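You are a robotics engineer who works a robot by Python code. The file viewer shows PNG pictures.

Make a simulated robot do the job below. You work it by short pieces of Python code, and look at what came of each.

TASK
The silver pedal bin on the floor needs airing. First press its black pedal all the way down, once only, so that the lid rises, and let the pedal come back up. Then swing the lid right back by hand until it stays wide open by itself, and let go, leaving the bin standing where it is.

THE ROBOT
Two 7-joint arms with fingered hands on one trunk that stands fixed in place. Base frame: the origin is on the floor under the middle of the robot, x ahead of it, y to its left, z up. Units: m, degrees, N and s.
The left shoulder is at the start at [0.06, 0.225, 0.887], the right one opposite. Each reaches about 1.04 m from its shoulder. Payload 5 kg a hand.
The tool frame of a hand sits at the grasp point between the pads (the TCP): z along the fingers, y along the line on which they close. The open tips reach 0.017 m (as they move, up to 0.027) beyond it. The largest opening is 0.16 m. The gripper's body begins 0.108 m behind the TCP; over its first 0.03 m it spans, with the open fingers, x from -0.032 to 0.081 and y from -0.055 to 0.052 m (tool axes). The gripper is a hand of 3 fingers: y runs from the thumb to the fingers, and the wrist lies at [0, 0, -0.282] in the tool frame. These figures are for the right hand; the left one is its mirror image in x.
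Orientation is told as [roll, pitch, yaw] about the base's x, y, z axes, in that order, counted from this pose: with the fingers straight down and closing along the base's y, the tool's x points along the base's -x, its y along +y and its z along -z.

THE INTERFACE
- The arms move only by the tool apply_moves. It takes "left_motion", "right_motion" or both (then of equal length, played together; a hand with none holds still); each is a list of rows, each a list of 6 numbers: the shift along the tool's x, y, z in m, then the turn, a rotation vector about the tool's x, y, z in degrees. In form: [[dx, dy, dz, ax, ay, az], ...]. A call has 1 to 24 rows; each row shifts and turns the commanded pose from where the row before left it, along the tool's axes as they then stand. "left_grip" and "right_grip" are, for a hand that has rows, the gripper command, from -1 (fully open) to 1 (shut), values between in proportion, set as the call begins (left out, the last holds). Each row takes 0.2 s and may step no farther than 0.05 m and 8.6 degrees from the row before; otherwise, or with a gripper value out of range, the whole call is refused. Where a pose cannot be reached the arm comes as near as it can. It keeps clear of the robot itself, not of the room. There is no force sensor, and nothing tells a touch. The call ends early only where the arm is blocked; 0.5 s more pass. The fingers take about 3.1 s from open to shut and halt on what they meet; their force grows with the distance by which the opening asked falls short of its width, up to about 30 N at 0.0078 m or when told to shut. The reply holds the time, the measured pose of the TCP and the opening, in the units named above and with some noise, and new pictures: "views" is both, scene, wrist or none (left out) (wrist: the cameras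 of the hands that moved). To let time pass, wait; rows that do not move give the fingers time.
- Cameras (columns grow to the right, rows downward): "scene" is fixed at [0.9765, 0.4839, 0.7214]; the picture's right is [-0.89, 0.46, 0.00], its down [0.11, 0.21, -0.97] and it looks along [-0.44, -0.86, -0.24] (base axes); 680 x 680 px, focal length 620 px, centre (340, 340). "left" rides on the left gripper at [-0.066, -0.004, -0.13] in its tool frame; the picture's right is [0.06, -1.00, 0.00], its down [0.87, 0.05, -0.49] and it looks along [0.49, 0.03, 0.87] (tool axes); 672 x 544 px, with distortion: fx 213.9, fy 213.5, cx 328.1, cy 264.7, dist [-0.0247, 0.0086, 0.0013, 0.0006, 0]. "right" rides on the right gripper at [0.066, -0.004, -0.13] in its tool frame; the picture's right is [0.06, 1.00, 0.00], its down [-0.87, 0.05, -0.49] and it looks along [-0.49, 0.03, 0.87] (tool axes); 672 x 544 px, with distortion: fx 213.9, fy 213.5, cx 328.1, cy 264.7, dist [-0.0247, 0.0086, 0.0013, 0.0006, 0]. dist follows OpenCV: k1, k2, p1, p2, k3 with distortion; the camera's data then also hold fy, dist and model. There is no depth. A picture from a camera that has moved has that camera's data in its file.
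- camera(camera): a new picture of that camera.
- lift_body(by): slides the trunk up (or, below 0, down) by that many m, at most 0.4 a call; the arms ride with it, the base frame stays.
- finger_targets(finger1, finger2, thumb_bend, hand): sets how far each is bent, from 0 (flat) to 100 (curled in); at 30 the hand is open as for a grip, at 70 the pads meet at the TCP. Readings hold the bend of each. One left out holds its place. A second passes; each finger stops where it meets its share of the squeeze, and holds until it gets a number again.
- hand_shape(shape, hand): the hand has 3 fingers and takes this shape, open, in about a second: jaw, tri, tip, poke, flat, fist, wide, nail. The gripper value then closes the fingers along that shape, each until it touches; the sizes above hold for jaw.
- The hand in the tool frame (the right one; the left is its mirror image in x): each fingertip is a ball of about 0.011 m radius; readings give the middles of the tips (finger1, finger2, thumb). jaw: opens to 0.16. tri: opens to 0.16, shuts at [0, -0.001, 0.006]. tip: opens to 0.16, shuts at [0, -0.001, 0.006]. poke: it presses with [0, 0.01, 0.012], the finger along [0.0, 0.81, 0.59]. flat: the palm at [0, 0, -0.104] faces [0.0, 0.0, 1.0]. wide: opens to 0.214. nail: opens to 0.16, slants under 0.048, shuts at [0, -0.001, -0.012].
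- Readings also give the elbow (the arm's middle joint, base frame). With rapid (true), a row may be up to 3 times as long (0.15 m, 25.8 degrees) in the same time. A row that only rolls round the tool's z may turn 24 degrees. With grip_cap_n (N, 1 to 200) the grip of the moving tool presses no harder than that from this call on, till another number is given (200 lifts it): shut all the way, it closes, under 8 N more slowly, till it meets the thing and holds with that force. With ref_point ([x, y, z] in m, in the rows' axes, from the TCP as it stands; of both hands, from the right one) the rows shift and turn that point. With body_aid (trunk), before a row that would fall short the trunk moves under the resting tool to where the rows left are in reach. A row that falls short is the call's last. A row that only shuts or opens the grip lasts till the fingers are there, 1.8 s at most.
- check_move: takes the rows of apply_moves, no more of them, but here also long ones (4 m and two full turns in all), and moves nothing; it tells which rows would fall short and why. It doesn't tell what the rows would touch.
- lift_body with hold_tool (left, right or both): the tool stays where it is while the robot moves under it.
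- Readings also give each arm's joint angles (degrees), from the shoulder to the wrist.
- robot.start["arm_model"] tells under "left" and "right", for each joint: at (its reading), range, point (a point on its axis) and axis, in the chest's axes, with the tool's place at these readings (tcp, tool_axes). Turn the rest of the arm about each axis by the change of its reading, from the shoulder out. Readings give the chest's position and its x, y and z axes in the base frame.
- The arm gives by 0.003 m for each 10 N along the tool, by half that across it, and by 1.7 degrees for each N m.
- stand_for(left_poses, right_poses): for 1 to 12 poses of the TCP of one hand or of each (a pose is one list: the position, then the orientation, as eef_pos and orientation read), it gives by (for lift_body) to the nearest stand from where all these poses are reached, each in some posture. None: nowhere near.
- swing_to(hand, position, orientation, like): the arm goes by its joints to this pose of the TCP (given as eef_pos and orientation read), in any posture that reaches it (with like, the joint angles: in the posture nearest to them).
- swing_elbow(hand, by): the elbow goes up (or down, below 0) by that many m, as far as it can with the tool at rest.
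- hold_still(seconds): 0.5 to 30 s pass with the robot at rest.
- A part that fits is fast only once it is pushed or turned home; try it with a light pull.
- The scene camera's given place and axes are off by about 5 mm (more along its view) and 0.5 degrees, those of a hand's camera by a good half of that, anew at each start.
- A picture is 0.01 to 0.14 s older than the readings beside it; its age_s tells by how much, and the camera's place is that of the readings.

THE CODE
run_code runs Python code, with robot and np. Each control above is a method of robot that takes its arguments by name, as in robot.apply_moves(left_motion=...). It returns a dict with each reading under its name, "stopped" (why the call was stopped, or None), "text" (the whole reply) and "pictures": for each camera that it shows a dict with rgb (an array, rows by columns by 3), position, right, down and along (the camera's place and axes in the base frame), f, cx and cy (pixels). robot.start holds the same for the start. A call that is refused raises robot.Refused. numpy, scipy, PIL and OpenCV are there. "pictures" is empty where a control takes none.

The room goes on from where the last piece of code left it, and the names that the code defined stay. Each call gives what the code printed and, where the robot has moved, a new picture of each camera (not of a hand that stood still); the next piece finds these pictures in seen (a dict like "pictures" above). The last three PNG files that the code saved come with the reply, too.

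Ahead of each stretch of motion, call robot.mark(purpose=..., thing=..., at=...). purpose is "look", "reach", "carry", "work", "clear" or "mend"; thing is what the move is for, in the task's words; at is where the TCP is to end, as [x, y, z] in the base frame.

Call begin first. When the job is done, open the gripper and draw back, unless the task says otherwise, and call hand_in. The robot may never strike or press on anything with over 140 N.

Request:
begin()

```text
The code runs in /workdir/runs/start0.
time_s: 0.0
left_eef_pos: [0.6621, -0.0412, 0.8141]
left_orientation: [0.0, 0.1, 0.0]
left_width: 0.1599
left_shape: jaw
left_bend: [30.0, 30.0, 30.0]
left_fingertips: [[-0.0157, 0.0913, 0.0058], [0.0144, 0.0912, 0.0055], [0.0004, -0.0921, 0.0046]]
left_joint angles: [-38.1, 54.5, -21.1, 60.5, -27.7, 89.9, 88.0]
left_elbow: [0.3441, 0.1027, 1.1476]
right_eef_pos: [0.4092, -0.4298, 0.7338]
right_orientation: [0.0, 0.0, 0.0]
right_width: 0.1601
right_shape: jaw
right_bend: [30.0, 30.0, 30.0]
right_fingertips: [[0.0154, 0.0903, 0.0073], [-0.0158, 0.0897, 0.0073], [0.0, -0.092, 0.0048]]
right_joint angles: [25.8, 6.9, 3.0, 124.1, -41.0, 51.7, -107.4]
right_elbow: [0.1364, -0.3929, 1.2456]
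trunk travel left (down, up): [-0.275, 0.315]
chest position: [0.0006, 0.0004, 0.8866]
chest axes: [[1.0, 0.0, -0.0001], [0.0, 1.0, 0.0001], [0.0001, -0.0001, 1.0]]
at 0 s; pictures: scene, right, left
```

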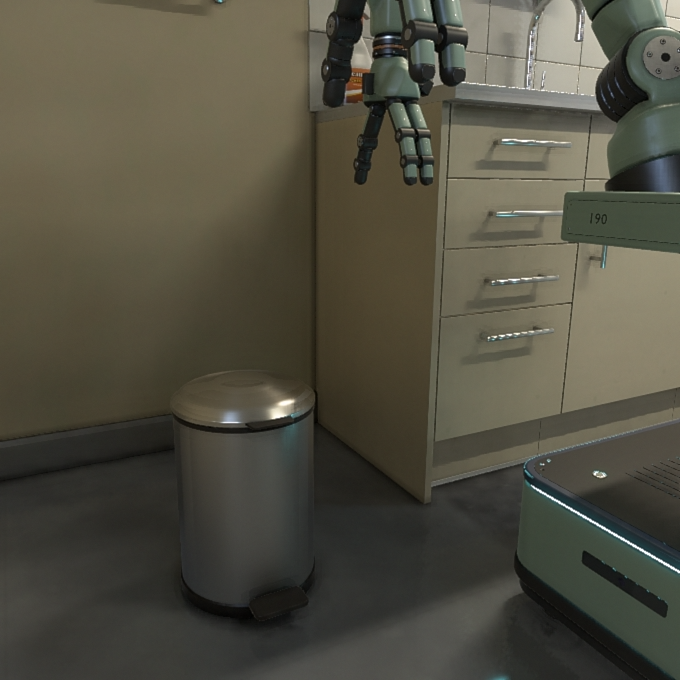

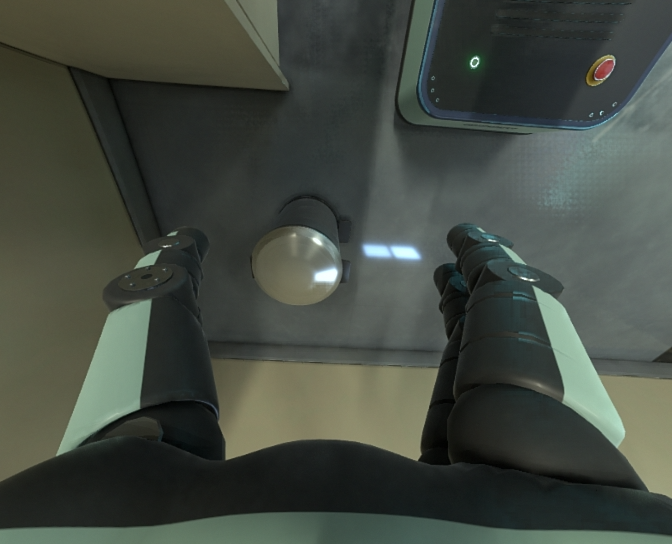

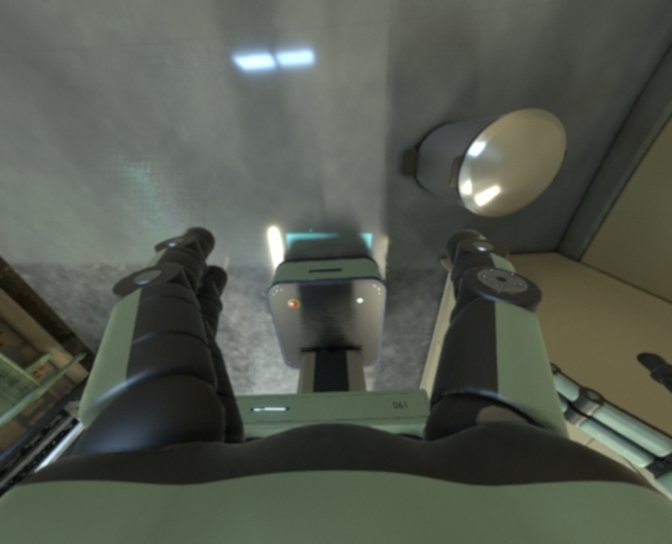

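```python
import json
from PIL import Image
s=robot.start
print(s.keys())
print(s['text'])
print(s['arm_model'])
for k,p in s['pictures'].items():
    print(k,{a:(b if a!='rgb' else b.shape) for a,b in p.items()})
P0=s['pictures']
def crop(p,box,sc,name,gain=1):
    a=p['rgb'] if isinstance(p,dict) else p
    a=(255*np.clip((a/255.)**(1/gain),0,1)).astype(np.uint8)
    im=Image.fromarray(a).crop(box); im=im.resize((im.width*sc,im.height*sc),Image.BICUBIC); im.save(name)
crop(P0['scene'],(150,350,350,640),4,'a.png',1.6)
crop(P0['right'],(230,180,380,320),7,'b.png',1.6)
crop(P0['left'],(385,95,585,230),5,'c.png',1.6)
```

```text
dict_keys(['stopped', 'text', 'time_s', 'left_eef_pos', 'left_orientation', 'left_width', 'left_shape', 'left_bend', 'left_fingertips', 'left_joint angles', 'left_elbow', 'right_eef_pos', 'right_orientation', 'right_width', 'right_shape', 'right_bend', 'right_fingertips', 'right_joint angles', 'right_elbow', 'trunk travel left (down, up)', 'chest position', 'chest axes', 'pictures', 'arm_model'])
time_s: 0.0
left_eef_pos: [0.6621, -0.0412, 0.8141]
left_orientation: [0.0, 0.1, 0.0]
left_width: 0.1599
left_shape: jaw
left_bend: [30.0, 30.0, 30.0]
left_fingertips: [[-0.0157, 0.0913, 0.0058], [0.0144, 0.0912, 0.0055], [0.0004, -0.0921, 0.0046]]
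left_joint angles: [-38.1, 54.5, -21.1, 60.5, -27.7, 89.9, 88.0]
left_elbow: [0.3441, 0.1027, 1.1476]
right_eef_pos: [0.4092, -0.4298, 0.7338]
right_orientation: [0.0, 0.0, 0.0]
right_width: 0.1601
right_shape: jaw
right_bend: [30.0, 30.0, 30.0]
right_fingertips: [[0.0154, 0.0903, 0.0073], [-0.0158, 0.0897, 0.0073], [0.0, -0.092, 0.0048]]
right_joint angles: [25.8, 6.9, 3.0, 124.1, -41.0, 51.7, -107.4]
right_elbow: [0.1364, -0.3929, 1.2456]
trunk travel left (down, up): [-0.275, 0.315]
chest position: [0.0006, 0.0004, 0.8866]
chest axes: [[1.0, 0.0, -0.0001], [0.0, 1.0, 0.0001], [0.0001, -0.0001, 1.0]]
{'left': {'at': [-38.05, 54.51, -21.1, 60.46, -27.74, 89.86, 88.02], 'range': [[-129.0, 129.0], [-84.0, 118.0], [-147.0, 147.0], [2.0, 147.0], [-164.0, 164.0], [-164.0, 164.0], [-172.0, 172.0]], 'point': [[0.0599, 0.1664, -0.1604], [0.0599, 0.2249, 0.0001], [0.1372, 0.1921, 0.0865], [0.3427, 0.1036, 0.2612], [0.4515, 0.0549, 0.2704], [0.663, -0.0417, 0.2098], [0.663, -0.0418, 0.1398]], 'axis': [[-0.0001, 0.343, 0.9393], [0.6164, 0.7397, -0.2701], [-0.6411, 0.2722, -0.7176], [0.4104, 0.9117, -0.0208], [-0.8803, 0.402, 0.2519], [-0.0298, 0.8655, 0.5], [-0.0001, 0.0002, 1.0]], 'slides': [False, False, False, False, False, False, False], 'tcp': [0.663, -0.0418, -0.0719], 'tool_axes': [[-1.0, 0.0001, -0.0001], [0.0001, 1.0, -0.0002], [0.0001, -0.0002, -1.0]]}, 'right': {'at': [25.81, 6.92, 3.05, 124.1, -41.04, 51.66, -107.38], 'range': [[-129.0, 129.0], [-84.0, 118.0], [-147.0, 147.0], [2.0, 147.0], [-164.0, 164.0], [-164.0, 164.0], [-172.0, 172.0]], 'point': [[0.0599, -0.1662, -0.1603], [0.0599, -0.2247, 0.0001], [0.073, -0.2716, 0.1103], [0.1391, -0.3936, 0.358], [0.2414, -0.4183, 0.3012], [0.409, -0.4293, 0.1294], [0.409, -0.4293, 0.0594]], 'axis': [[0.0001, 0.3428, -0.9394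], [0.4353, 0.8457, 0.3086], [0.1084, -0.3895, 0.9146], [0.3872, 0.8639, 0.3221], [0.6974, -0.0459, -0.7152], [0.2588, 0.8264, -0.5001], [0.0002, 0.0, -1.0]], 'slides': [False, False, False, False, False, False, False], 'tcp': [0.409, -0.4293, -0.1523], 'tool_axes': [[-1.0, 0.0, -0.0002], [0.0, 1.0, 0.0], [0.0002, 0.0, -1.0]]}}
scene {'position': array([0.9765, 0.4839, 0.7214]), 'right': array([-0.8891,  0.4577,  0.    ]), 'down': array([ 0.1085,  0.2109, -0.9715]), 'along': array([-0.4446, -0.8637, -0.2372]), 'f': 620.4, 'cx': 340.0, 'cy': 340.0, 'age_s': 0.029, 'rgb': (680, 680, 3)}
right {'position': array([ 0.3409, -0.4337,  0.8642]), 'right': array([-6.200e-02,  9.981e-01,  4.000e-04]), 'down': array([0.8692, 0.0538, 0.4916]), 'along': array([ 0.4906,  0.0308, -0.8708]), 'f': 213.9, 'cx': 328.1, 'cy': 264.7, 'fy': 213.5, 'dist': array([-0.0247,  0.0086,  0.0013,  0.0006,  0.    ]), 'model': 'radial', 'age_s': 0.029, 'rgb': (544, 672, 3)}
left {'position': array([ 0.7298, -0.046 ,  0.944 ]), 'right': array([-6.100e-02, -9.982e-01, -7.000e-04]), 'down': array([-0.8693,  0.0528,  0.4915]), 'along': array([-0.4906,  0.0306, -0.8709]), 'f': 213.9, 'cx': 328.1, 'cy': 264.7, 'fy': 213.5, 'dist': array([-0.0247,  0.0086,  0.0013,  0.0006,  0.    ]), 'model': 'radial', 'age_s': 0.017, 'rgb': (544, 672, 3)}
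at 0 s; pictures: a.png, b.png, c.png
```

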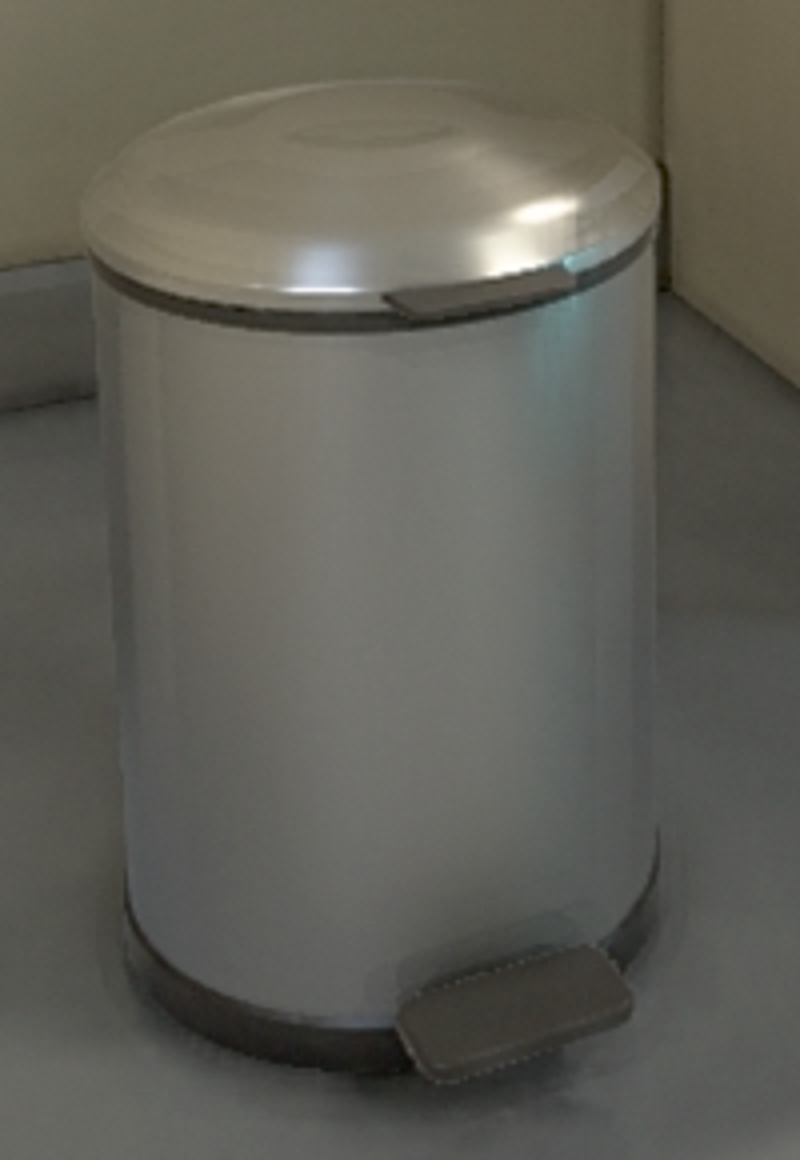

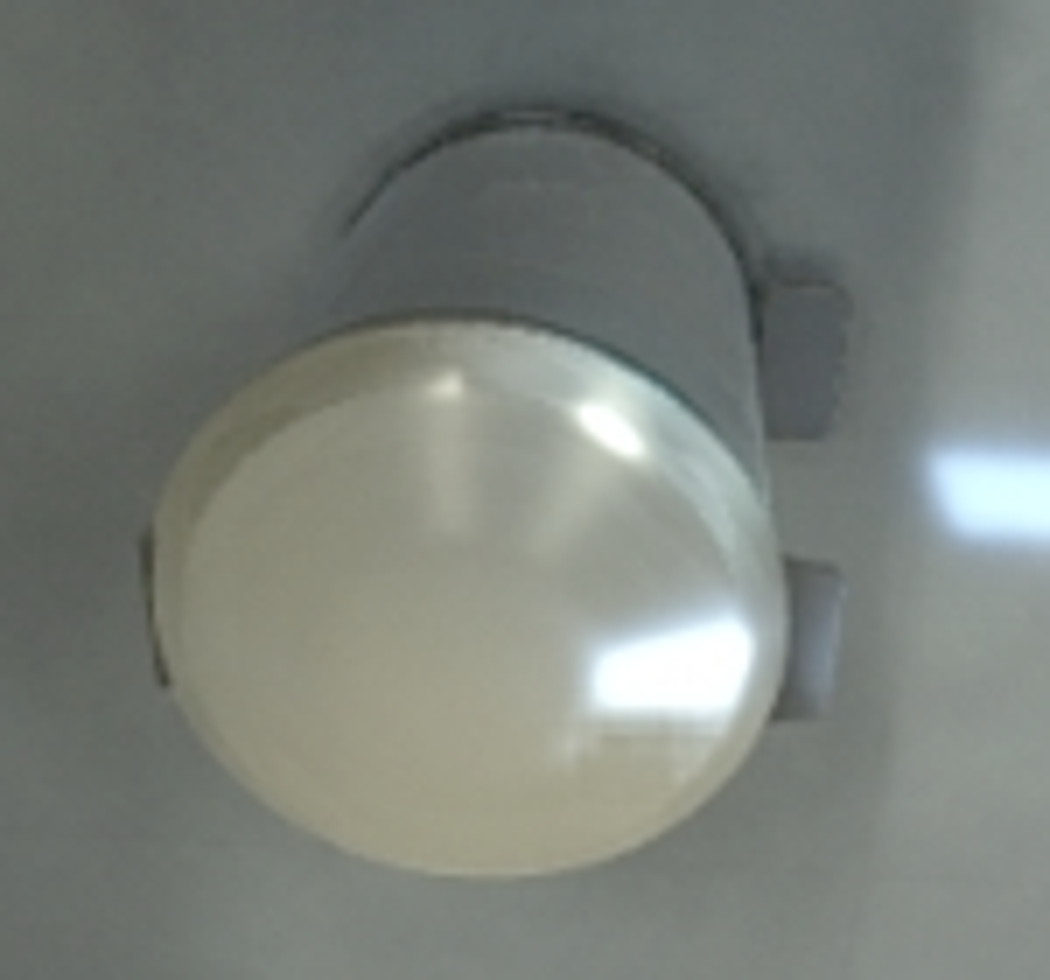

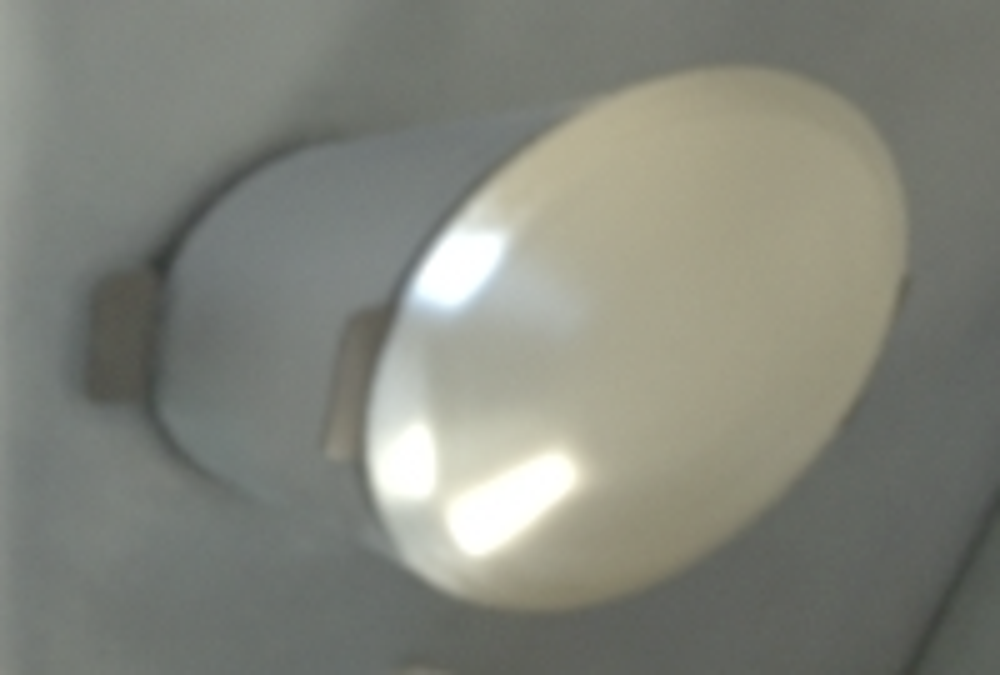

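```python
import cv2
from scipy.spatial.transform import Rotation as Rot
from scipy.optimize import least_squares
def KD(p):
    return np.array([[p['f'],0,p['cx']],[0,p.get('fy',p['f']),p['cy']],[0,0,1.]]), np.array(p.get('dist',np.zeros(5)),float)
def ray(p,uv):
    K,D=KD(p)
    x,y=cv2.undistortPoints(np.array([[uv]],float),K,D)[0,0]
    d=x*p['right']+y*p['down']+p['along']
    return np.array(p['position']),d/np.linalg.norm(d)
def proj(p,X):
    K,D=KD(p); X=np.atleast_2d(X)-p['position']
    C=np.stack([X@p['right'],X@p['down'],X@p['along']],1)
    return cv2.projectPoints(C,np.zeros(3),np.zeros(3),K,D)[0][:,0]
def tri(obs):
    A=np.zeros((3,3));b=np.zeros(3)
    for p,uv in obs:
        o,d=ray(p,uv);M=np.eye(3)-np.outer(d,d);A+=M;b+=M@o
    X=np.linalg.solve(A,b)
    return X.round(4),[ (proj(p,X)[0]-uv).round(1) for p,uv in obs]
def onz(p,uv,z):
    o,d=ray(p,uv);return (o+d*(z-o[2])/d[2]).round(4)
S=lambda u,v:(P0['scene'],np.array([150+u/4-.5,350+v/4-.5]))
R_=lambda u,v:(P0['right'],np.array([230+u/7-.5,180+v/7-.5]))
L_=lambda u,v:(P0['left'],np.array([385+u/5-.5,95+v/5-.5]))
print('pedal front +x',tri([S(430,1082),R_(835,440),L_(92,275)]))
print('pedal front -x',tri([S(640,1008),R_(853,287),L_(86,402)]))
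print('pedal back +x',tri([S(392,1005),R_(762,440)]))
print('pedal back -x',tri([S(595,940),R_(765,285)]))
print('tab front +x',tri([S(412,318),R_(832,720),L_(348,312)]))
print('tab front -x',tri([S(580,284),R_(845,567),L_(324,458)]))
print('tab back +x',tri([S(384,295),R_(775,722),L_(388,305)]))
print('tab back -x',tri([S(562,267),R_(782,556),L_(362,460)]))
for nm,uv in [('cab corner',(428,503)),('wall1',(0,481)),('wall2',(172,448)),('corner',(318,423)),('base',(520,590))]:
    print(nm,onz(P0['scene'],uv,0))
for nm,uv in [('cab corner',(288,90)),('corner',(108,79)),('wall',(160,235)),('wall2',(215,342)),('wall2',(440,352)),('base',(402,120))]:
    print(nm,onz(P0['right'],uv,0))
```

```text
pedal front +x (array([ 0.6978, -0.3268,  0.0509]), [array([5.2, 4.1]), array([-0.4,  2.2]), array([1.6, 0.6])])
pedal front -x (array([ 0.6061, -0.329 ,  0.0521]), [array([4.7, 3.8]), array([-1. ,  2.8]), array([0.9, 1.5])])
pedal back +x (array([ 0.6964, -0.3742,  0.0581]), [array([5.4, 1.8]), array([-1.2,  1.9])])
pedal back -x (array([ 0.603 , -0.3804,  0.0555]), [array([4.9, 1.3]), array([-1.3,  1.9])])
tab front +x (array([ 0.6862, -0.3559,  0.3622]), [array([4.1, 3.7]), array([-0.6,  2.5]), array([1.3, 0.5])])
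tab front -x (array([ 0.616 , -0.3588,  0.3623]), [array([4. , 3.6]), array([-0.7,  2.9]), array([1.3, 0.9])])
tab back +x (array([ 0.6888, -0.3776,  0.3626]), [array([4.7, 4.7]), array([-0.1,  2.7]), array([2.6, 0.2])])
tab back -x (array([ 0.6136, -0.3821,  0.3602]), [array([4. , 4.1]), array([-0.3,  2.8]), array([2. , 0.8])])
cab corner [ 0.1822 -0.6051  0.    ]
wall1 [ 1.0825 -1.1961  0.    ]
wall2 [ 0.6481 -1.2044  0.    ]
corner [ 0.1934 -1.1895  0.    ]
base [ 0.2205 -0.2573  0.    ]
cab corner [ 0.1916 -0.5718  0.    ]
corner [ 0.1973 -1.1375  0.    ]
wall [ 0.7236 -1.1433  0.    ]
wall2 [ 1.391 -1.036  0.   ]
wall2 [1.3955 0.3148 0.    ]
base [ 0.2489 -0.1886  0.    ]
at 0 s; pictures: none, as the robot has not moved
```

```python
R0=np.diag([-1.,1,-1])
def RofO(o): return Rot.from_euler('xyz',o,degrees=True).as_matrix()@R0
def OofR(R): return Rot.from_matrix(R@R0.T).as_euler('xyz',degrees=True)
def avgpic(cam,n=6):
    ps=[robot.camera(camera=cam)['pictures'][cam] for i in range(n)]
    p=dict(ps[-1]); p['rgb']=np.mean([q['rgb'].astype(float) for q in ps],0)
    for k in ['position','right','down','along']: p[k]=np.mean([q[k] for q in ps],0)
    return p
A0={c:avgpic(c) for c in ['scene','left','right']}
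for h in ['left','right']:
    T=np.array(s[h+'_eef_pos'])+np.array(s[h+'_fingertips'])@RofO(s[h+'_orientation']).T
    print(h,T,proj(A0['scene'],T))
crop(A0['scene'],(310,0,480,200),6,'a.png',1.6)
crop(A0['scene'],(230,570,330,630),10,'b.png',2)
crop(A0['scene'],(160,355,330,445),7,'c.png',1.6)
print(robot.hold_still.__doc__)
```

```text
left [[ 0.67778985  0.0501      0.80827261]
 [ 0.64769042  0.05        0.80862514]
 [ 0.66169197 -0.1333      0.80950071]] [[425.41692762  74.57916331]
 [456.26314319  77.17979581]
 [337.52976342 102.25011724]]
right [[ 0.3938 -0.3395  0.7265]
 [ 0.425  -0.3401  0.7265]
 [ 0.4092 -0.5218  0.729 ]] [[430.40561205 185.17187936]
 [413.48250454 185.12396178]
 [364.43671197 184.19197633]]
None
at 0 s; pictures: a.png, b.png, c.png
```

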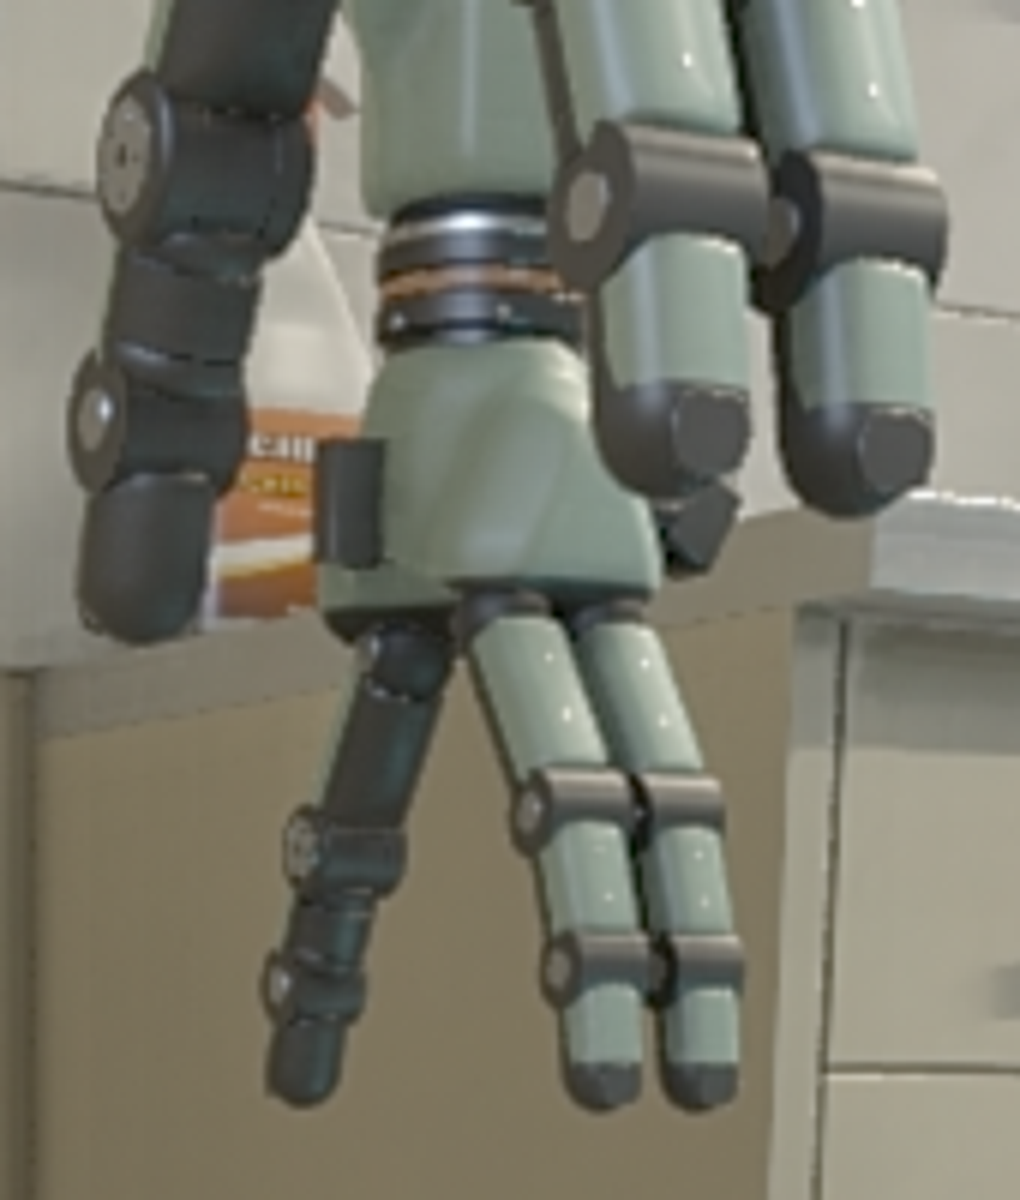

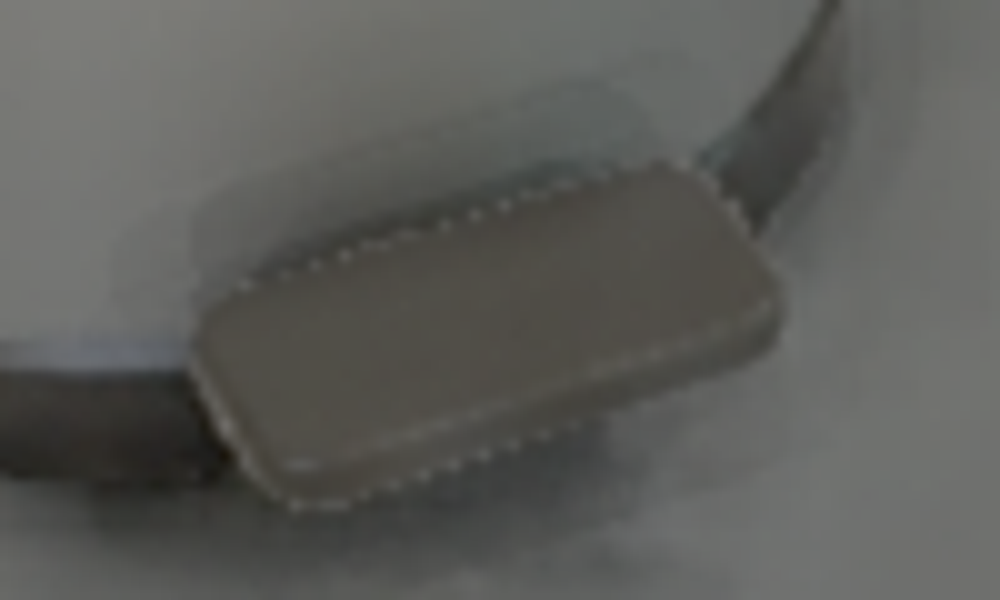

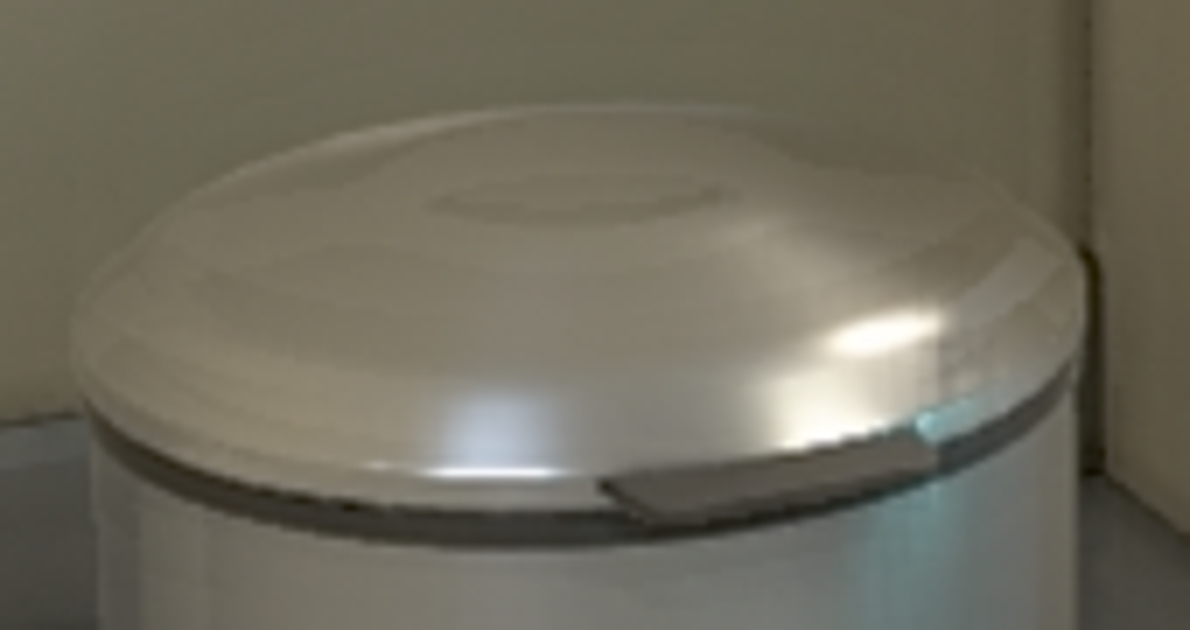

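```python
def adj(p,e):
    q=dict(p); Rm=Rot.from_rotvec(np.radians(e[3:6])).as_matrix()
    B=np.stack([p['right'],p['down'],p['along']],1)
    B2=B@Rm
    q['right'],q['down'],q['along']=B2.T
    q['position']=p['position']+B@e[:3]
    return q
def cc(o,sc,pts): return np.array(pts,float)/sc+np.array(o)-.5
tipsW=np.vstack([np.array(s[h+'_eef_pos'])+np.array(s[h+'_fingertips'])@RofO(s[h+'_orientation']).T for h in ['left','right']])
tipsPx=cc((310,0),6,[(670,425),(855,445),(143,580),(700,1073),(602,1073),(302,1072)])
oS,oR,oL=(150,350),(230,180),(385,95)
circ=[('scene','floor',cc(oS,4,[(130,975),(200,1035),(300,1066),(380,1072),(655,935)])),
('scene','base',cc(oS,4,[(130,910),(200,985),(300,1020),(380,1027),(640,900)])),
('scene','lid',cc((160,355),7,[(80,385),(200,470),(300,494),(450,510),(560,512),(1000,415),(1070,360)])),
('right','lid2',cc(oR,7,[(155,590),(200,455),(300,358),(450,320),(600,350),(720,440),(790,610),(770,725),(650,838),(490,878),(330,838),(220,752)])),
('right','floor',cc(oR,7,[(400,160),(530,106),(650,135)])),
('left','lid2',cc(oL,5,[(367,420),(400,295),(480,180),(600,97),(740,65),(860,110),(908,240),(880,365),(790,490),(660,582),(540,611),(420,575)])),
('left','floor',cc(oL,5,[(148,400),(160,260),(240,178)]))]
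# points in bin frame (u along +x, v to the front)
pts=[('scene','pf+',cc((230,570),10,[(285,490)])),('scene','pf-',cc((230,570),10,[(805,305)])),('scene','pb+',cc((230,570),10,[(170,310)])),('scene','pb-',cc((230,570),10,[(675,145)])),
('right','pf+',cc(oR,7,[(835,440)])),('right','pf-',cc(oR,7,[(853,287)])),('left','pf+',cc(oL,5,[(92,275)])),('left','pf-',cc(oL,5,[(86,402)])),
('scene','tf+',cc((160,355),7,[(650,520)])),('scene','tf-',cc((160,355),7,[(940,460)])),
('right','tf+',cc(oR,7,[(832,720)])),('right','tf-',cc(oR,7,[(845,567)])),('left','tf+',cc(oL,5,[(348,312)])),('left','tf-',cc(oL,5,[(324,458)]))]
names=['cx','cy','yaw','Rb','hb','Rl','Hl','pw','pf','pb','pz','tw','tf','tz']
x0=np.r_[np.zeros(18),0.65,-0.49,0,0.115,0.02,0.118,0.35,0.045,0.16,0.115,0.045,0.035,0.14,0.355]
def model(x):
    cams={c:adj(A0[c],x[6*i:6*i+6]) for i,c in enumerate(['scene','right','left'])}
    return cams,dict(zip(names,x[18:]))
def binpt(m,u,v,z):
    a=np.radians(m['yaw']); return np.array([m['cx']+u*np.cos(a)-v*np.sin(a),m['cy']+u*np.sin(a)+v*np.cos(a),z])
th=np.linspace(0,2*np.pi,1500)
def cdist(cam,m,R,z,px):
    C=proj(cam,np.stack([m['cx']+R*np.cos(th),m['cy']+R*np.sin(th),z+0*th],1))
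    out=[]
    for q in px:
        i=np.argmin(((C[:-1]-q)**2).sum(1)); t=C[i+1]-C[i]; t/=np.linalg.norm(t); d=q-C[i]; out.append(t[0]*d[1]-t[1]*d[0])
    return out
def res(x):
    cams,m=model(x); r=[]
    r+=list(x[:6]/np.array([.004,.004,.007,.5,.5,.5]))+list(x[6:12]/np.array([.002,.002,.003,.3,.3,.3]))+list(x[12:18]/np.array([.002,.002,.003,.3,.3,.3]))
    r+=list(((proj(cams['scene'],tipsW)-tipsPx)/1.).ravel())
    for c,k,px in circ:
        R,z={'floor':(m['Rb'],0.001),'base':(m['Rb'],m['hb']),'lid':(m['Rl'],m['Hl']),'lid2':(m['Rl'],m['Hl']+.005)}[k]
        r+=list(np.array(cdist(cams[c],m,R,z,px))/.6)
    for c,k,px in pts:
        sg=1 if k[2]=='+' else -1
        X={'pf':binpt(m,sg*m['pw'],m['pf'],m['pz']),'pb':binpt(m,sg*m['pw'],m['pb'],m['pz']),'tf':binpt(m,sg*m['tw'],m['tf'],m['tz'])}[k[:2]]
        r+=list((proj(cams[c],X)[0]-px[0])/.8)
    return np.array(r)
sol=least_squares(res,x0,x_scale=np.r_[[.005]*3,[.5]*3,[.005]*3,[.5]*3,[.005]*3,[.5]*3,[.01,.01,2],[.01]*11])
cams,m=model(sol.x); E={c:sol.x[6*i:6*i+6] for i,c in enumerate(['scene','right','left'])}
sd=np.sqrt(np.diag(np.linalg.inv(sol.jac.T@sol.jac)))
np.set_printoptions(precision=4,suppress=True,linewidth=150)
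print(E); print({k:(round(v,4),round(d,4)) for (k,v),d in zip(m.items(),sd[18:])}); print(sol.fun.round(1))
```

```text
{'scene': array([ 0.0002,  0.0001, -0.0091, -0.735 ,  0.4205, -0.34  ]), 'right': array([ 0.    , -0.0006,  0.0019, -0.4225,  0.0368,  0.0784]), 'left': array([ 0.0016,  0.    ,  0.0018, -0.001 , -0.3198, -0.0945])}
{'cx': (np.float64(0.6519), np.float64(0.0015)), 'cy': (np.float64(-0.4987), np.float64(0.0022)), 'yaw': (np.float64(0.0393), np.float64(0.2695)), 'Rb': (np.float64(0.1256), np.float64(0.0009)), 'hb': (np.float64(0.0257), np.float64(0.0009)), 'Rl': (np.float64(0.1265), np.float64(0.0005)), 'Hl': (np.float64(0.3486), np.float64(0.0008)), 'pw': (np.float64(0.0463), np.float64(0.0006)), 'pf': (np.float64(0.175), np.float64(0.0017)), 'pb': (np.float64(0.1239), np.float64(0.0024)), 'pz': (np.float64(0.0407), np.float64(0.0019)), 'tw': (np.float64(0.0348), np.float64(0.0007)), 'tf': (np.float64(0.1441), np.float64(0.0013)), 'tz': (np.float64(0.3542), np.float64(0.0012))}
[ 0.   0.  -1.3 -1.5  0.8 -0.7  0.  -0.3  0.6 -1.4  0.1  0.3  0.8  0.   0.6 -0.  -1.1 -0.3 -0.1  0.3 -0.6 -0.3  0.9  0.1 -0.1  0.4 -0.6  0.3  0.8
 -1.1  2.3 -0.6 -1.1 -0.1  1.2 -1.5 -1.4  0.5  2.  -1.8 -1.7  0.3  0.3  0.4  0.7  0.1 -0.3 -0.2 -2.1 -0.2  0.5  0.5 -0.8 -1.3  0.2 -0.2  1.1  0.7
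  0.3  0.8  1.4  1.4 -0.5  0.9  1.9  0.8 -0.6 -0.7  0.2  1.7  0.9  0.2 -0.4  0.3 -1.4  0.8 -1.4 -0.4 -0.2 -0.   1.4  0.7 -0.9  0.8 -0.   0.1 -0.3
 -0.   0.3  1.5  0.2 -0.1  1.4  0.2 -0.5  0.6  0.7 -0.5 -0.4  0.5  0.6  0.9 -0.4 -0.4 -0.3]
at 0 s; pictures: none, as the robot has not moved
```

```python
AM=s['arm_model']
def fk(q,hand='right',chest=np.array([0,0,.8866])):
    a=AM[hand]; Rm=np.eye(3); t=np.zeros(3); P=[]
    for i in range(7):
        p=np.array(a['point'][i]); ax=np.array(a['axis'][i]); ax=ax/np.linalg.norm(ax)
        P.append(Rm@p+t+chest)
        Ri=Rot.from_rotvec(ax*np.radians(q[i]-a['at'][i])).as_matrix()
        t=Rm@(p-Ri@p)+t; Rm=Rm@Ri
    return Rm@np.array(a['tcp'])+t+chest, Rm@np.array(a['tool_axes']).T, np.array(P)
def ik(p,Rm,q0,chest,hand='right'):
    lo,hi=np.array(AM[hand]['range']).T
    def f(q):
        pp,RR,_=fk(q,hand,chest)
        return np.r_[(pp-p)*1000,Rot.from_matrix(RR@Rm.T).as_rotvec()*200,(q-q0)*0.02]
    r=least_squares(f,np.clip(q0,lo+.1,hi-.1),bounds=(lo,hi)); return r.x,np.linalg.norm(r.fun[:3]),np.degrees(np.linalg.norm(r.fun[3:6])/200)
def Rx(a): return Rot.from_euler('x',a,degrees=True).as_matrix()
def Ry(a): return Rot.from_euler('y',a,degrees=True).as_matrix()
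def Rz(a): return Rot.from_euler('z',a,degrees=True).as_matrix()
H=np.array([0.652,-0.63,0.35])
def pose6(p,Rm): return list(map(float,np.r_[p,OofR(Rm)]))
for tilt in [0,15]:
    poses=[pose6([0.652,-0.345,0.02],Rx(-28)@R0)]
    for a in [0,30,60,90,105]:
        poses.append(pose6(H+Rx(a)@np.array([0,0.275,0.004]),Rx(-85+a*0.8)@R0@Ry(-tilt)))
    print(np.array(poses)); 
    r=robot.stand_for(right_poses=poses); print(r['text'])
r=robot.stand_for(right_poses=poses[:1]); print(r['text'])
```

```text
[[  0.652   -0.345    0.02   -28.       0.       0.    ]
 [  0.652   -0.355    0.354  -85.       0.       0.    ]
 [  0.652   -0.3938   0.491  -61.       0.       0.    ]
 [  0.652   -0.496    0.5902 -37.       0.       0.    ]
 [  0.652   -0.634    0.625  -13.       0.       0.    ]
 [  0.652   -0.705    0.6146  -1.       0.       0.    ]]
by: None
[[  0.652   -0.345    0.02   -28.       0.       0.    ]
 [  0.652   -0.355    0.354  -85.1696  -1.2926  14.9455]
 [  0.652   -0.3938   0.491  -61.8344  -7.2084  13.1895]
 [  0.652   -0.496    0.5902 -37.9591 -11.9292   9.1604]
 [  0.652   -0.634    0.625  -13.4422 -14.6069   3.4494]
 [  0.652   -0.705    0.6146  -1.0353 -14.9977   0.2679]]
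by: None
by: None
at 0 s; pictures: scene
```

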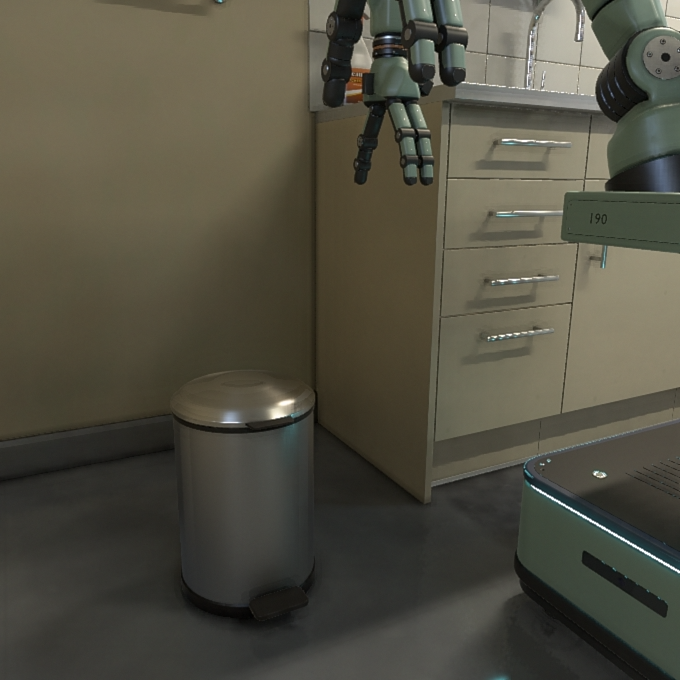

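```python
q0=np.array(s['right_joint angles'])
print(fk(q0))
for dz in [-0.15,-0.2,-0.275]:
  ch=np.array([0,0,.8866+dz])
  for roll,pit in [(-28,0),(-28,-15),(-28,-30),(-20,-30),(-20,-45)]:
    Rm=RofO([roll,pit,0])
    q,e1,e2=ik(np.array([0.652,-0.345,0.02]),Rm,q0,ch)
    print(dz,roll,pit,q.round(0),round(e1,1),round(e2,1),fk(q,chest=ch)[2][[3,5]].round(2).tolist())
for roll,pit in [(-28,-15),(-28,-30),(-20,-30),(-20,-45)]:
    print(roll,pit,robot.stand_for(right_poses=[[0.652,-0.345,0.02,roll,pit,0]])['text'])
```

```text
(array([ 0.4087, -0.4294,  0.7344]), array([[-1.    ,  0.0012, -0.0003],
       [ 0.0012,  1.    ,  0.0004],
       [ 0.0003,  0.0004, -1.    ]]), array([[ 0.0599, -0.1662,  0.7263],
       [ 0.0599, -0.2247,  0.8867],
       [ 0.073 , -0.2716,  0.9969],
       [ 0.139 , -0.3936,  1.2446],
       [ 0.2413, -0.4184,  1.1879],
       [ 0.4088, -0.4295,  1.0161],
       [ 0.4088, -0.4295,  0.9461]]))
-0.15 -28 0 [ 10. 115. -18.  24. -60.  56. -73.] 0.1 0.0 [[0.4, -0.22, 0.52], [0.65, -0.21, 0.27]]
-0.15 -28 -15 [ -6. 114. -45.  53. -40.  19. -35.] 0.0 0.0 [[0.42, -0.15, 0.57], [0.59, -0.21, 0.26]]
-0.15 -28 -30 [  10.  106.  -13.   63.   66.  -46. -135.] 0.0 0.0 [[0.43, -0.25, 0.58], [0.53, -0.21, 0.24]]
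-0.15 -20 -30 [   2.  106.  -30.   68.   46.  -29. -108.] 0.0 0.0 [[0.44, -0.2, 0.59], [0.52, -0.25, 0.25]]
-0.15 -20 -45 [  27.  105.    0.   69.   31.  -63. -114.] 0.0 0.0 [[0.4, -0.34, 0.55], [0.46, -0.25, 0.21]]
-0.2 -28 0 [  4. 103. -20.  46. -60.  48. -62.] 0.0 0.0 [[0.44, -0.22, 0.56], [0.65, -0.21, 0.27]]
-0.2 -28 -15 [   8.   97.   -9.   65. -108.   42.  -14.] 0.0 0.0 [[0.45, -0.26, 0.58], [0.59, -0.21, 0.26]]
-0.2 -28 -30 [  -2.  101.  -26.   74.   66.  -37. -123.] 0.0 0.0 [[0.45, -0.19, 0.58], [0.53, -0.21, 0.24]]
-0.2 -20 -30 [  -3.  100.  -32.   78.   40.  -30. -100.] 0.0 0.0 [[0.45, -0.19, 0.59], [0.52, -0.25, 0.25]]
-0.2 -20 -45 [  21.   98.   -4.   80.   35.  -66. -108.] 0.0 0.0 [[0.43, -0.33, 0.55], [0.46, -0.25, 0.21]]
-0.275 -28 0 [ -1.  91. -20.  63. -61.  44. -57.] 0.0 0.0 [[0.46, -0.22, 0.57], [0.65, -0.21, 0.27]]
-0.275 -28 -15 [  10.   85.   -2.   79. -116.   49.  -14.] 0.0 0.0 [[0.46, -0.29, 0.58], [0.59, -0.21, 0.26]]
-0.275 -28 -30 [-24. 105. -50.  87.  37. -17. -78.] 0.0 0.0 [[0.42, -0.06, 0.54], [0.53, -0.21, 0.24]]
-0.275 -20 -30 [ -8.  90. -33.  91.  36. -31. -94.] 0.0 0.0 [[0.46, -0.18, 0.59], [0.52, -0.25, 0.25]]
-0.275 -20 -45 [  13.   88.  -10.   94.   39.  -67. -100.] 0.0 0.0 [[0.45, -0.31, 0.56], [0.46, -0.25, 0.21]]
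-28 -15 by: -0.2
-28 -30 by: -0.2
-20 -30 by: -0.2
-20 -45 by: -0.2
at 0 s; pictures: scene
```

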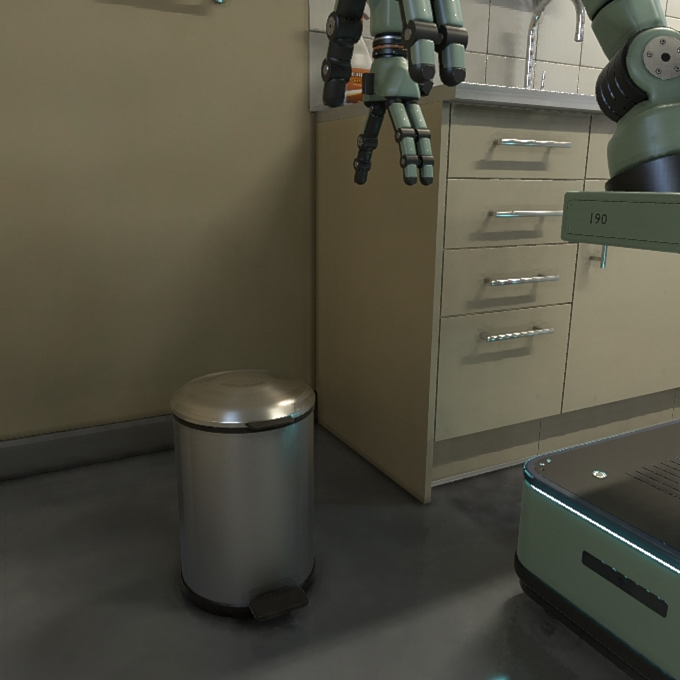

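```python
from scipy.spatial.transform import Slerp
def handR(phi,psi):  # phi: elevation of the hand (0 level, 90 fingers down); psi: wrist swung toward the robot
    return Rx(phi-90)@R0@Ry(-psi)
def lidpose(a,phi,psi,r=0.268,n=-0.009,tip=np.array([0,0.022,0.012])):
    Rm=handR(phi,psi); c=H+Rx(a)@np.array([0,r,n]); return c-Rm@tip,Rm
def seg(p0,Ra,p1,Rb,n):
    sl=Slerp([0,1],Rot.from_matrix([Ra,Rb]))
    return [(p0+(p1-p0)*t,sl(t).as_matrix()) for t in np.arange(1,n+1)/n]
def simul(path,q,dz,every=1):
    ch=np.array([0,0,.8866+dz]); Lp=np.array([[0.662,-0.133,0.81],[0.662,-0.12,0.87],[0.662,-0.06,0.94],[0.662,-0.04,1.09],[0.55,0.0,1.14],[0.45,0.055,1.157],[0.662,0.05,0.81]])+[0,0,dz]
    for i,(p,Rm) in enumerate(path):
        q,e1,e2=ik(p,Rm,q,ch); P=fk(q,chest=ch)[2]
        pts=np.vstack([np.linspace(P[3],P[5],10),np.linspace(P[5],p,10)])
        d=np.linalg.norm(pts[:,None]-Lp[None],axis=2).min()
        if i%every==every-1: print(p.round(3),OofR(Rm).round(0),q.round(0),round(e1,1),round(e2,1),'elb',P[3].round(2),'wr',P[5].round(2),'dL',round(d,3))
    return q
for dz in [-0.22]:
  for psi in [15,25]:
    print('---',dz,psi)
    pS=np.array([0.409,-0.43,0.734+dz]); Rp=handR(58,psi)
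    path=seg(pS,R0,np.array([0.63,-0.29,0.2]),Rp,8)+seg(np.array([0.63,-0.29,0.2]),Rp,np.array([0.652,-0.345,0.02]),Rp,4)
    p1,R1=lidpose(0,12,psi)
    path+=seg(np.array([0.652,-0.33,0.06]),Rp,p1+[0,0.02,0],R1,6)
    lp=[lidpose(a,12+a*0.6,psi) for a in range(0,111,10)]
    path+=lp
    simul(path,q0,dz,2)
    for a in [0,5,9,11]:
        print(a*10,robot.stand_for(right_poses=[pose6([0.652,-0.345,0.02],Rp),pose6(*lp[a])])['text'])
```

```text
--- -0.22 15
[ 0.464 -0.395  0.436] [-8. -4.  1.] [ 14.  20.  -2. 127. -62.  37. -72.] 0.0 0.0 elb [ 0.23 -0.39  0.99] wr [ 0.45 -0.36  0.71] dL 0.317
[ 0.52  -0.36   0.357] [-16.  -7.   3.] [  1.  37. -10. 123. -88.  33. -36.] 0.0 0.0 elb [ 0.33 -0.34  0.94] wr [ 0.48 -0.28  0.63] dL 0.237
[ 0.575 -0.325  0.278] [-24. -10.   5.] [  -5.   55.  -11.  114. -104.   39.  -15.] 0.0 0.0 elb [ 0.41 -0.27  0.86] wr [ 0.52 -0.21  0.53] dL 0.174
[ 0.63 -0.29  0.2 ] [-33. -13.   8.] [  -9.   72.  -13.   98. -107.   47.  -12.] 0.0 0.0 elb [ 0.45 -0.2   0.77] wr [ 0.56 -0.15  0.43] dL 0.152
[ 0.641 -0.318  0.11 ] [-33. -13.   8.] [  -4.   84.  -14.   86. -110.   44.  -10.] 0.0 0.0 elb [ 0.46 -0.21  0.68] wr [ 0.57 -0.17  0.34] dL 0.176
[ 0.652 -0.345  0.02 ] [-33. -13.   8.] [   3.   96.  -15.   69. -108.   41.  -14.] 0.0 0.0 elb [ 0.45 -0.23  0.58] wr [ 0.58 -0.2   0.25] dL 0.216
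[ 0.651 -0.332  0.162] [-48. -10.  11.] [ -11.   86.  -19.   83. -104.   57.  -20.] 0.0 0.0 elb [ 0.46 -0.16  0.68] wr [ 0.58 -0.13  0.35] dL 0.162
[ 0.65  -0.333  0.263] [-63.  -7.  13.] [ -21.   84.  -24.   87. -100.   71.  -30.] 0.0 0.0 elb [ 0.44 -0.1   0.72] wr [ 0.58 -0.09  0.39] dL 0.159
[ 0.649 -0.335  0.365] [-78.  -3.  15.] [-30.  84. -31.  89. -99.  82. -40.] 0.0 0.0 elb [ 0.42 -0.06  0.74] wr [ 0.58 -0.07  0.42] dL 0.166
[ 0.649 -0.36   0.412] [-73.  -5.  14.] [ -29.   72.  -31.   98. -101.   76.  -38.] 0.0 0.0 elb [ 0.41 -0.09  0.81] wr [ 0.58 -0.1   0.5 ] dL 0.124
[ 0.649 -0.394  0.501] [-61.  -7.  13.] [-28.  52. -30. 105. -99.  67. -45.] 0.0 0.0 elb [ 0.37 -0.17  0.92] wr [ 0.58 -0.16  0.64] dL 0.095
[ 0.649 -0.457  0.574] [-49. -10.  11.] [-22.  35. -29. 105. -91.  59. -60.] 0.0 0.0 elb [ 0.3  -0.26  0.99] wr [ 0.58 -0.25  0.76] dL 0.192
[ 0.649 -0.541  0.621] [-37. -12.   9.] [ -8.  25. -24.  95. -73.  53. -85.] 0.0 0.0 elb [ 0.26 -0.33  1.  ] wr [ 0.58 -0.38  0.84] dL 0.334
[ 0.649 -0.636  0.638] [-25. -14.   6.] [  12.   25.  -14.   78.  -49.   56. -118.] 0.0 0.0 elb [ 0.26 -0.39  0.98] wr [ 0.58 -0.53  0.89] dL 0.472
[ 0.649 -0.732  0.621] [-12. -15.   3.] [  31.   37.   -6.   49.  -35.   75. -147.] 0.0 0.0 elb [ 0.29 -0.46  0.9 ] wr [ 0.58 -0.68  0.89] dL 0.532
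0 by: -0.2
50 by: -0.2
90 by: -0.2
110 by: -0.2
--- -0.22 25
[ 0.464 -0.395  0.436] [-8. -6.  2.] [ 14.  19.  -3. 129. -64.  34. -69.] 0.0 0.0 elb [ 0.22 -0.39  1.  ] wr [ 0.43 -0.36  0.71] dL 0.323
[ 0.52  -0.36   0.357] [-16. -12.   5.] [   5.   36.   -6.  128. -105.   33.  -21.] 0.0 0.0 elb [ 0.32 -0.36  0.94] wr [ 0.46 -0.29  0.62] dL 0.254
[ 0.575 -0.325  0.278] [-25. -17.   9.] [   2.   53.   -4.  120. -128.   47.   -1.] 0.0 0.0 elb [ 0.41 -0.31  0.86] wr [ 0.48 -0.22  0.52] dL 0.208
[ 0.63 -0.29  0.2 ] [-35. -21.  14.] [  -3.   72.   -6.  105. -135.   58.    3.] 0.0 0.0 elb [ 0.45 -0.24  0.76] wr [ 0.51 -0.15  0.42] dL 0.187
[ 0.641 -0.318  0.11 ] [-35. -21.  14.] [   3.   83.   -8.   93. -140.   55.    5.] 0.0 0.0 elb [ 0.46 -0.25  0.67] wr [ 0.52 -0.18  0.33] dL 0.206
[ 0.652 -0.345  0.02 ] [-35. -21.  14.] [   9.   95.   -9.   77. -140.   51.    4.] 0.0 0.0 elb [ 0.45 -0.26  0.58] wr [ 0.53 -0.21  0.24] dL 0.241
[ 0.65  -0.332  0.162] [-50. -17.  19.] [  -6.   84.  -13.   92. -130.   66.   -6.] 0.0 0.0 elb [ 0.46 -0.19  0.68] wr [ 0.53 -0.14  0.33] dL 0.184
[ 0.649 -0.334  0.263] [-65. -11.  23.] [ -17.   81.  -18.   96. -123.   77.  -18.] 0.0 0.0 elb [ 0.45 -0.13  0.73] wr [ 0.53 -0.11  0.38] dL 0.178
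[ 0.647 -0.336  0.365] [-79.  -5.  25.] [ -26.   79.  -25.  100. -119.   86.  -29.] 0.0 0.0 elb [ 0.43 -0.09  0.76] wr [ 0.53 -0.09  0.42] dL 0.184
[ 0.647 -0.361  0.412] [-74.  -8.  24.] [ -25.   68.  -25.  107. -121.   81.  -27.] 0.0 0.0 elb [ 0.42 -0.13  0.83] wr [ 0.53 -0.12  0.49] dL 0.16
[ 0.647 -0.395  0.501] [-62. -12.  22.] [ -23.   47.  -24.  115. -120.   70.  -32.] 0.0 0.0 elb [ 0.36 -0.21  0.94] wr [ 0.53 -0.17  0.63] dL 0.14
[ 0.647 -0.457  0.573] [-51. -16.  19.] [ -16.   29.  -23.  114. -110.   55.  -44.] 0.0 0.0 elb [ 0.28 -0.29  1.  ] wr [ 0.53 -0.27  0.74] dL 0.221
[ 0.647 -0.541  0.62 ] [-39. -20.  15.] [ -3.  19. -19. 105. -86.  41. -69.] 0.0 0.0 elb [ 0.23 -0.35  1.01] wr [ 0.53 -0.39  0.83] dL 0.348
[ 0.647 -0.637  0.637] [-26. -23.  11.] [  21.   19.   -6.   88.  -50.   40. -110.] 0.0 0.0 elb [ 0.22 -0.41  0.99] wr [ 0.53 -0.53  0.87] dL 0.479
[ 0.647 -0.732  0.62 ] [-13. -24.   6.] [  41.   30.    7.   64.  -30.   56. -143.] 0.0 0.0 elb [ 0.24 -0.48  0.92] wr [ 0.53 -0.68  0.87] dL 0.571
0 by: -0.2
50 by: -0.2
90 by: -0.2
110 by: -0.2
at 0 s; pictures: scene
```

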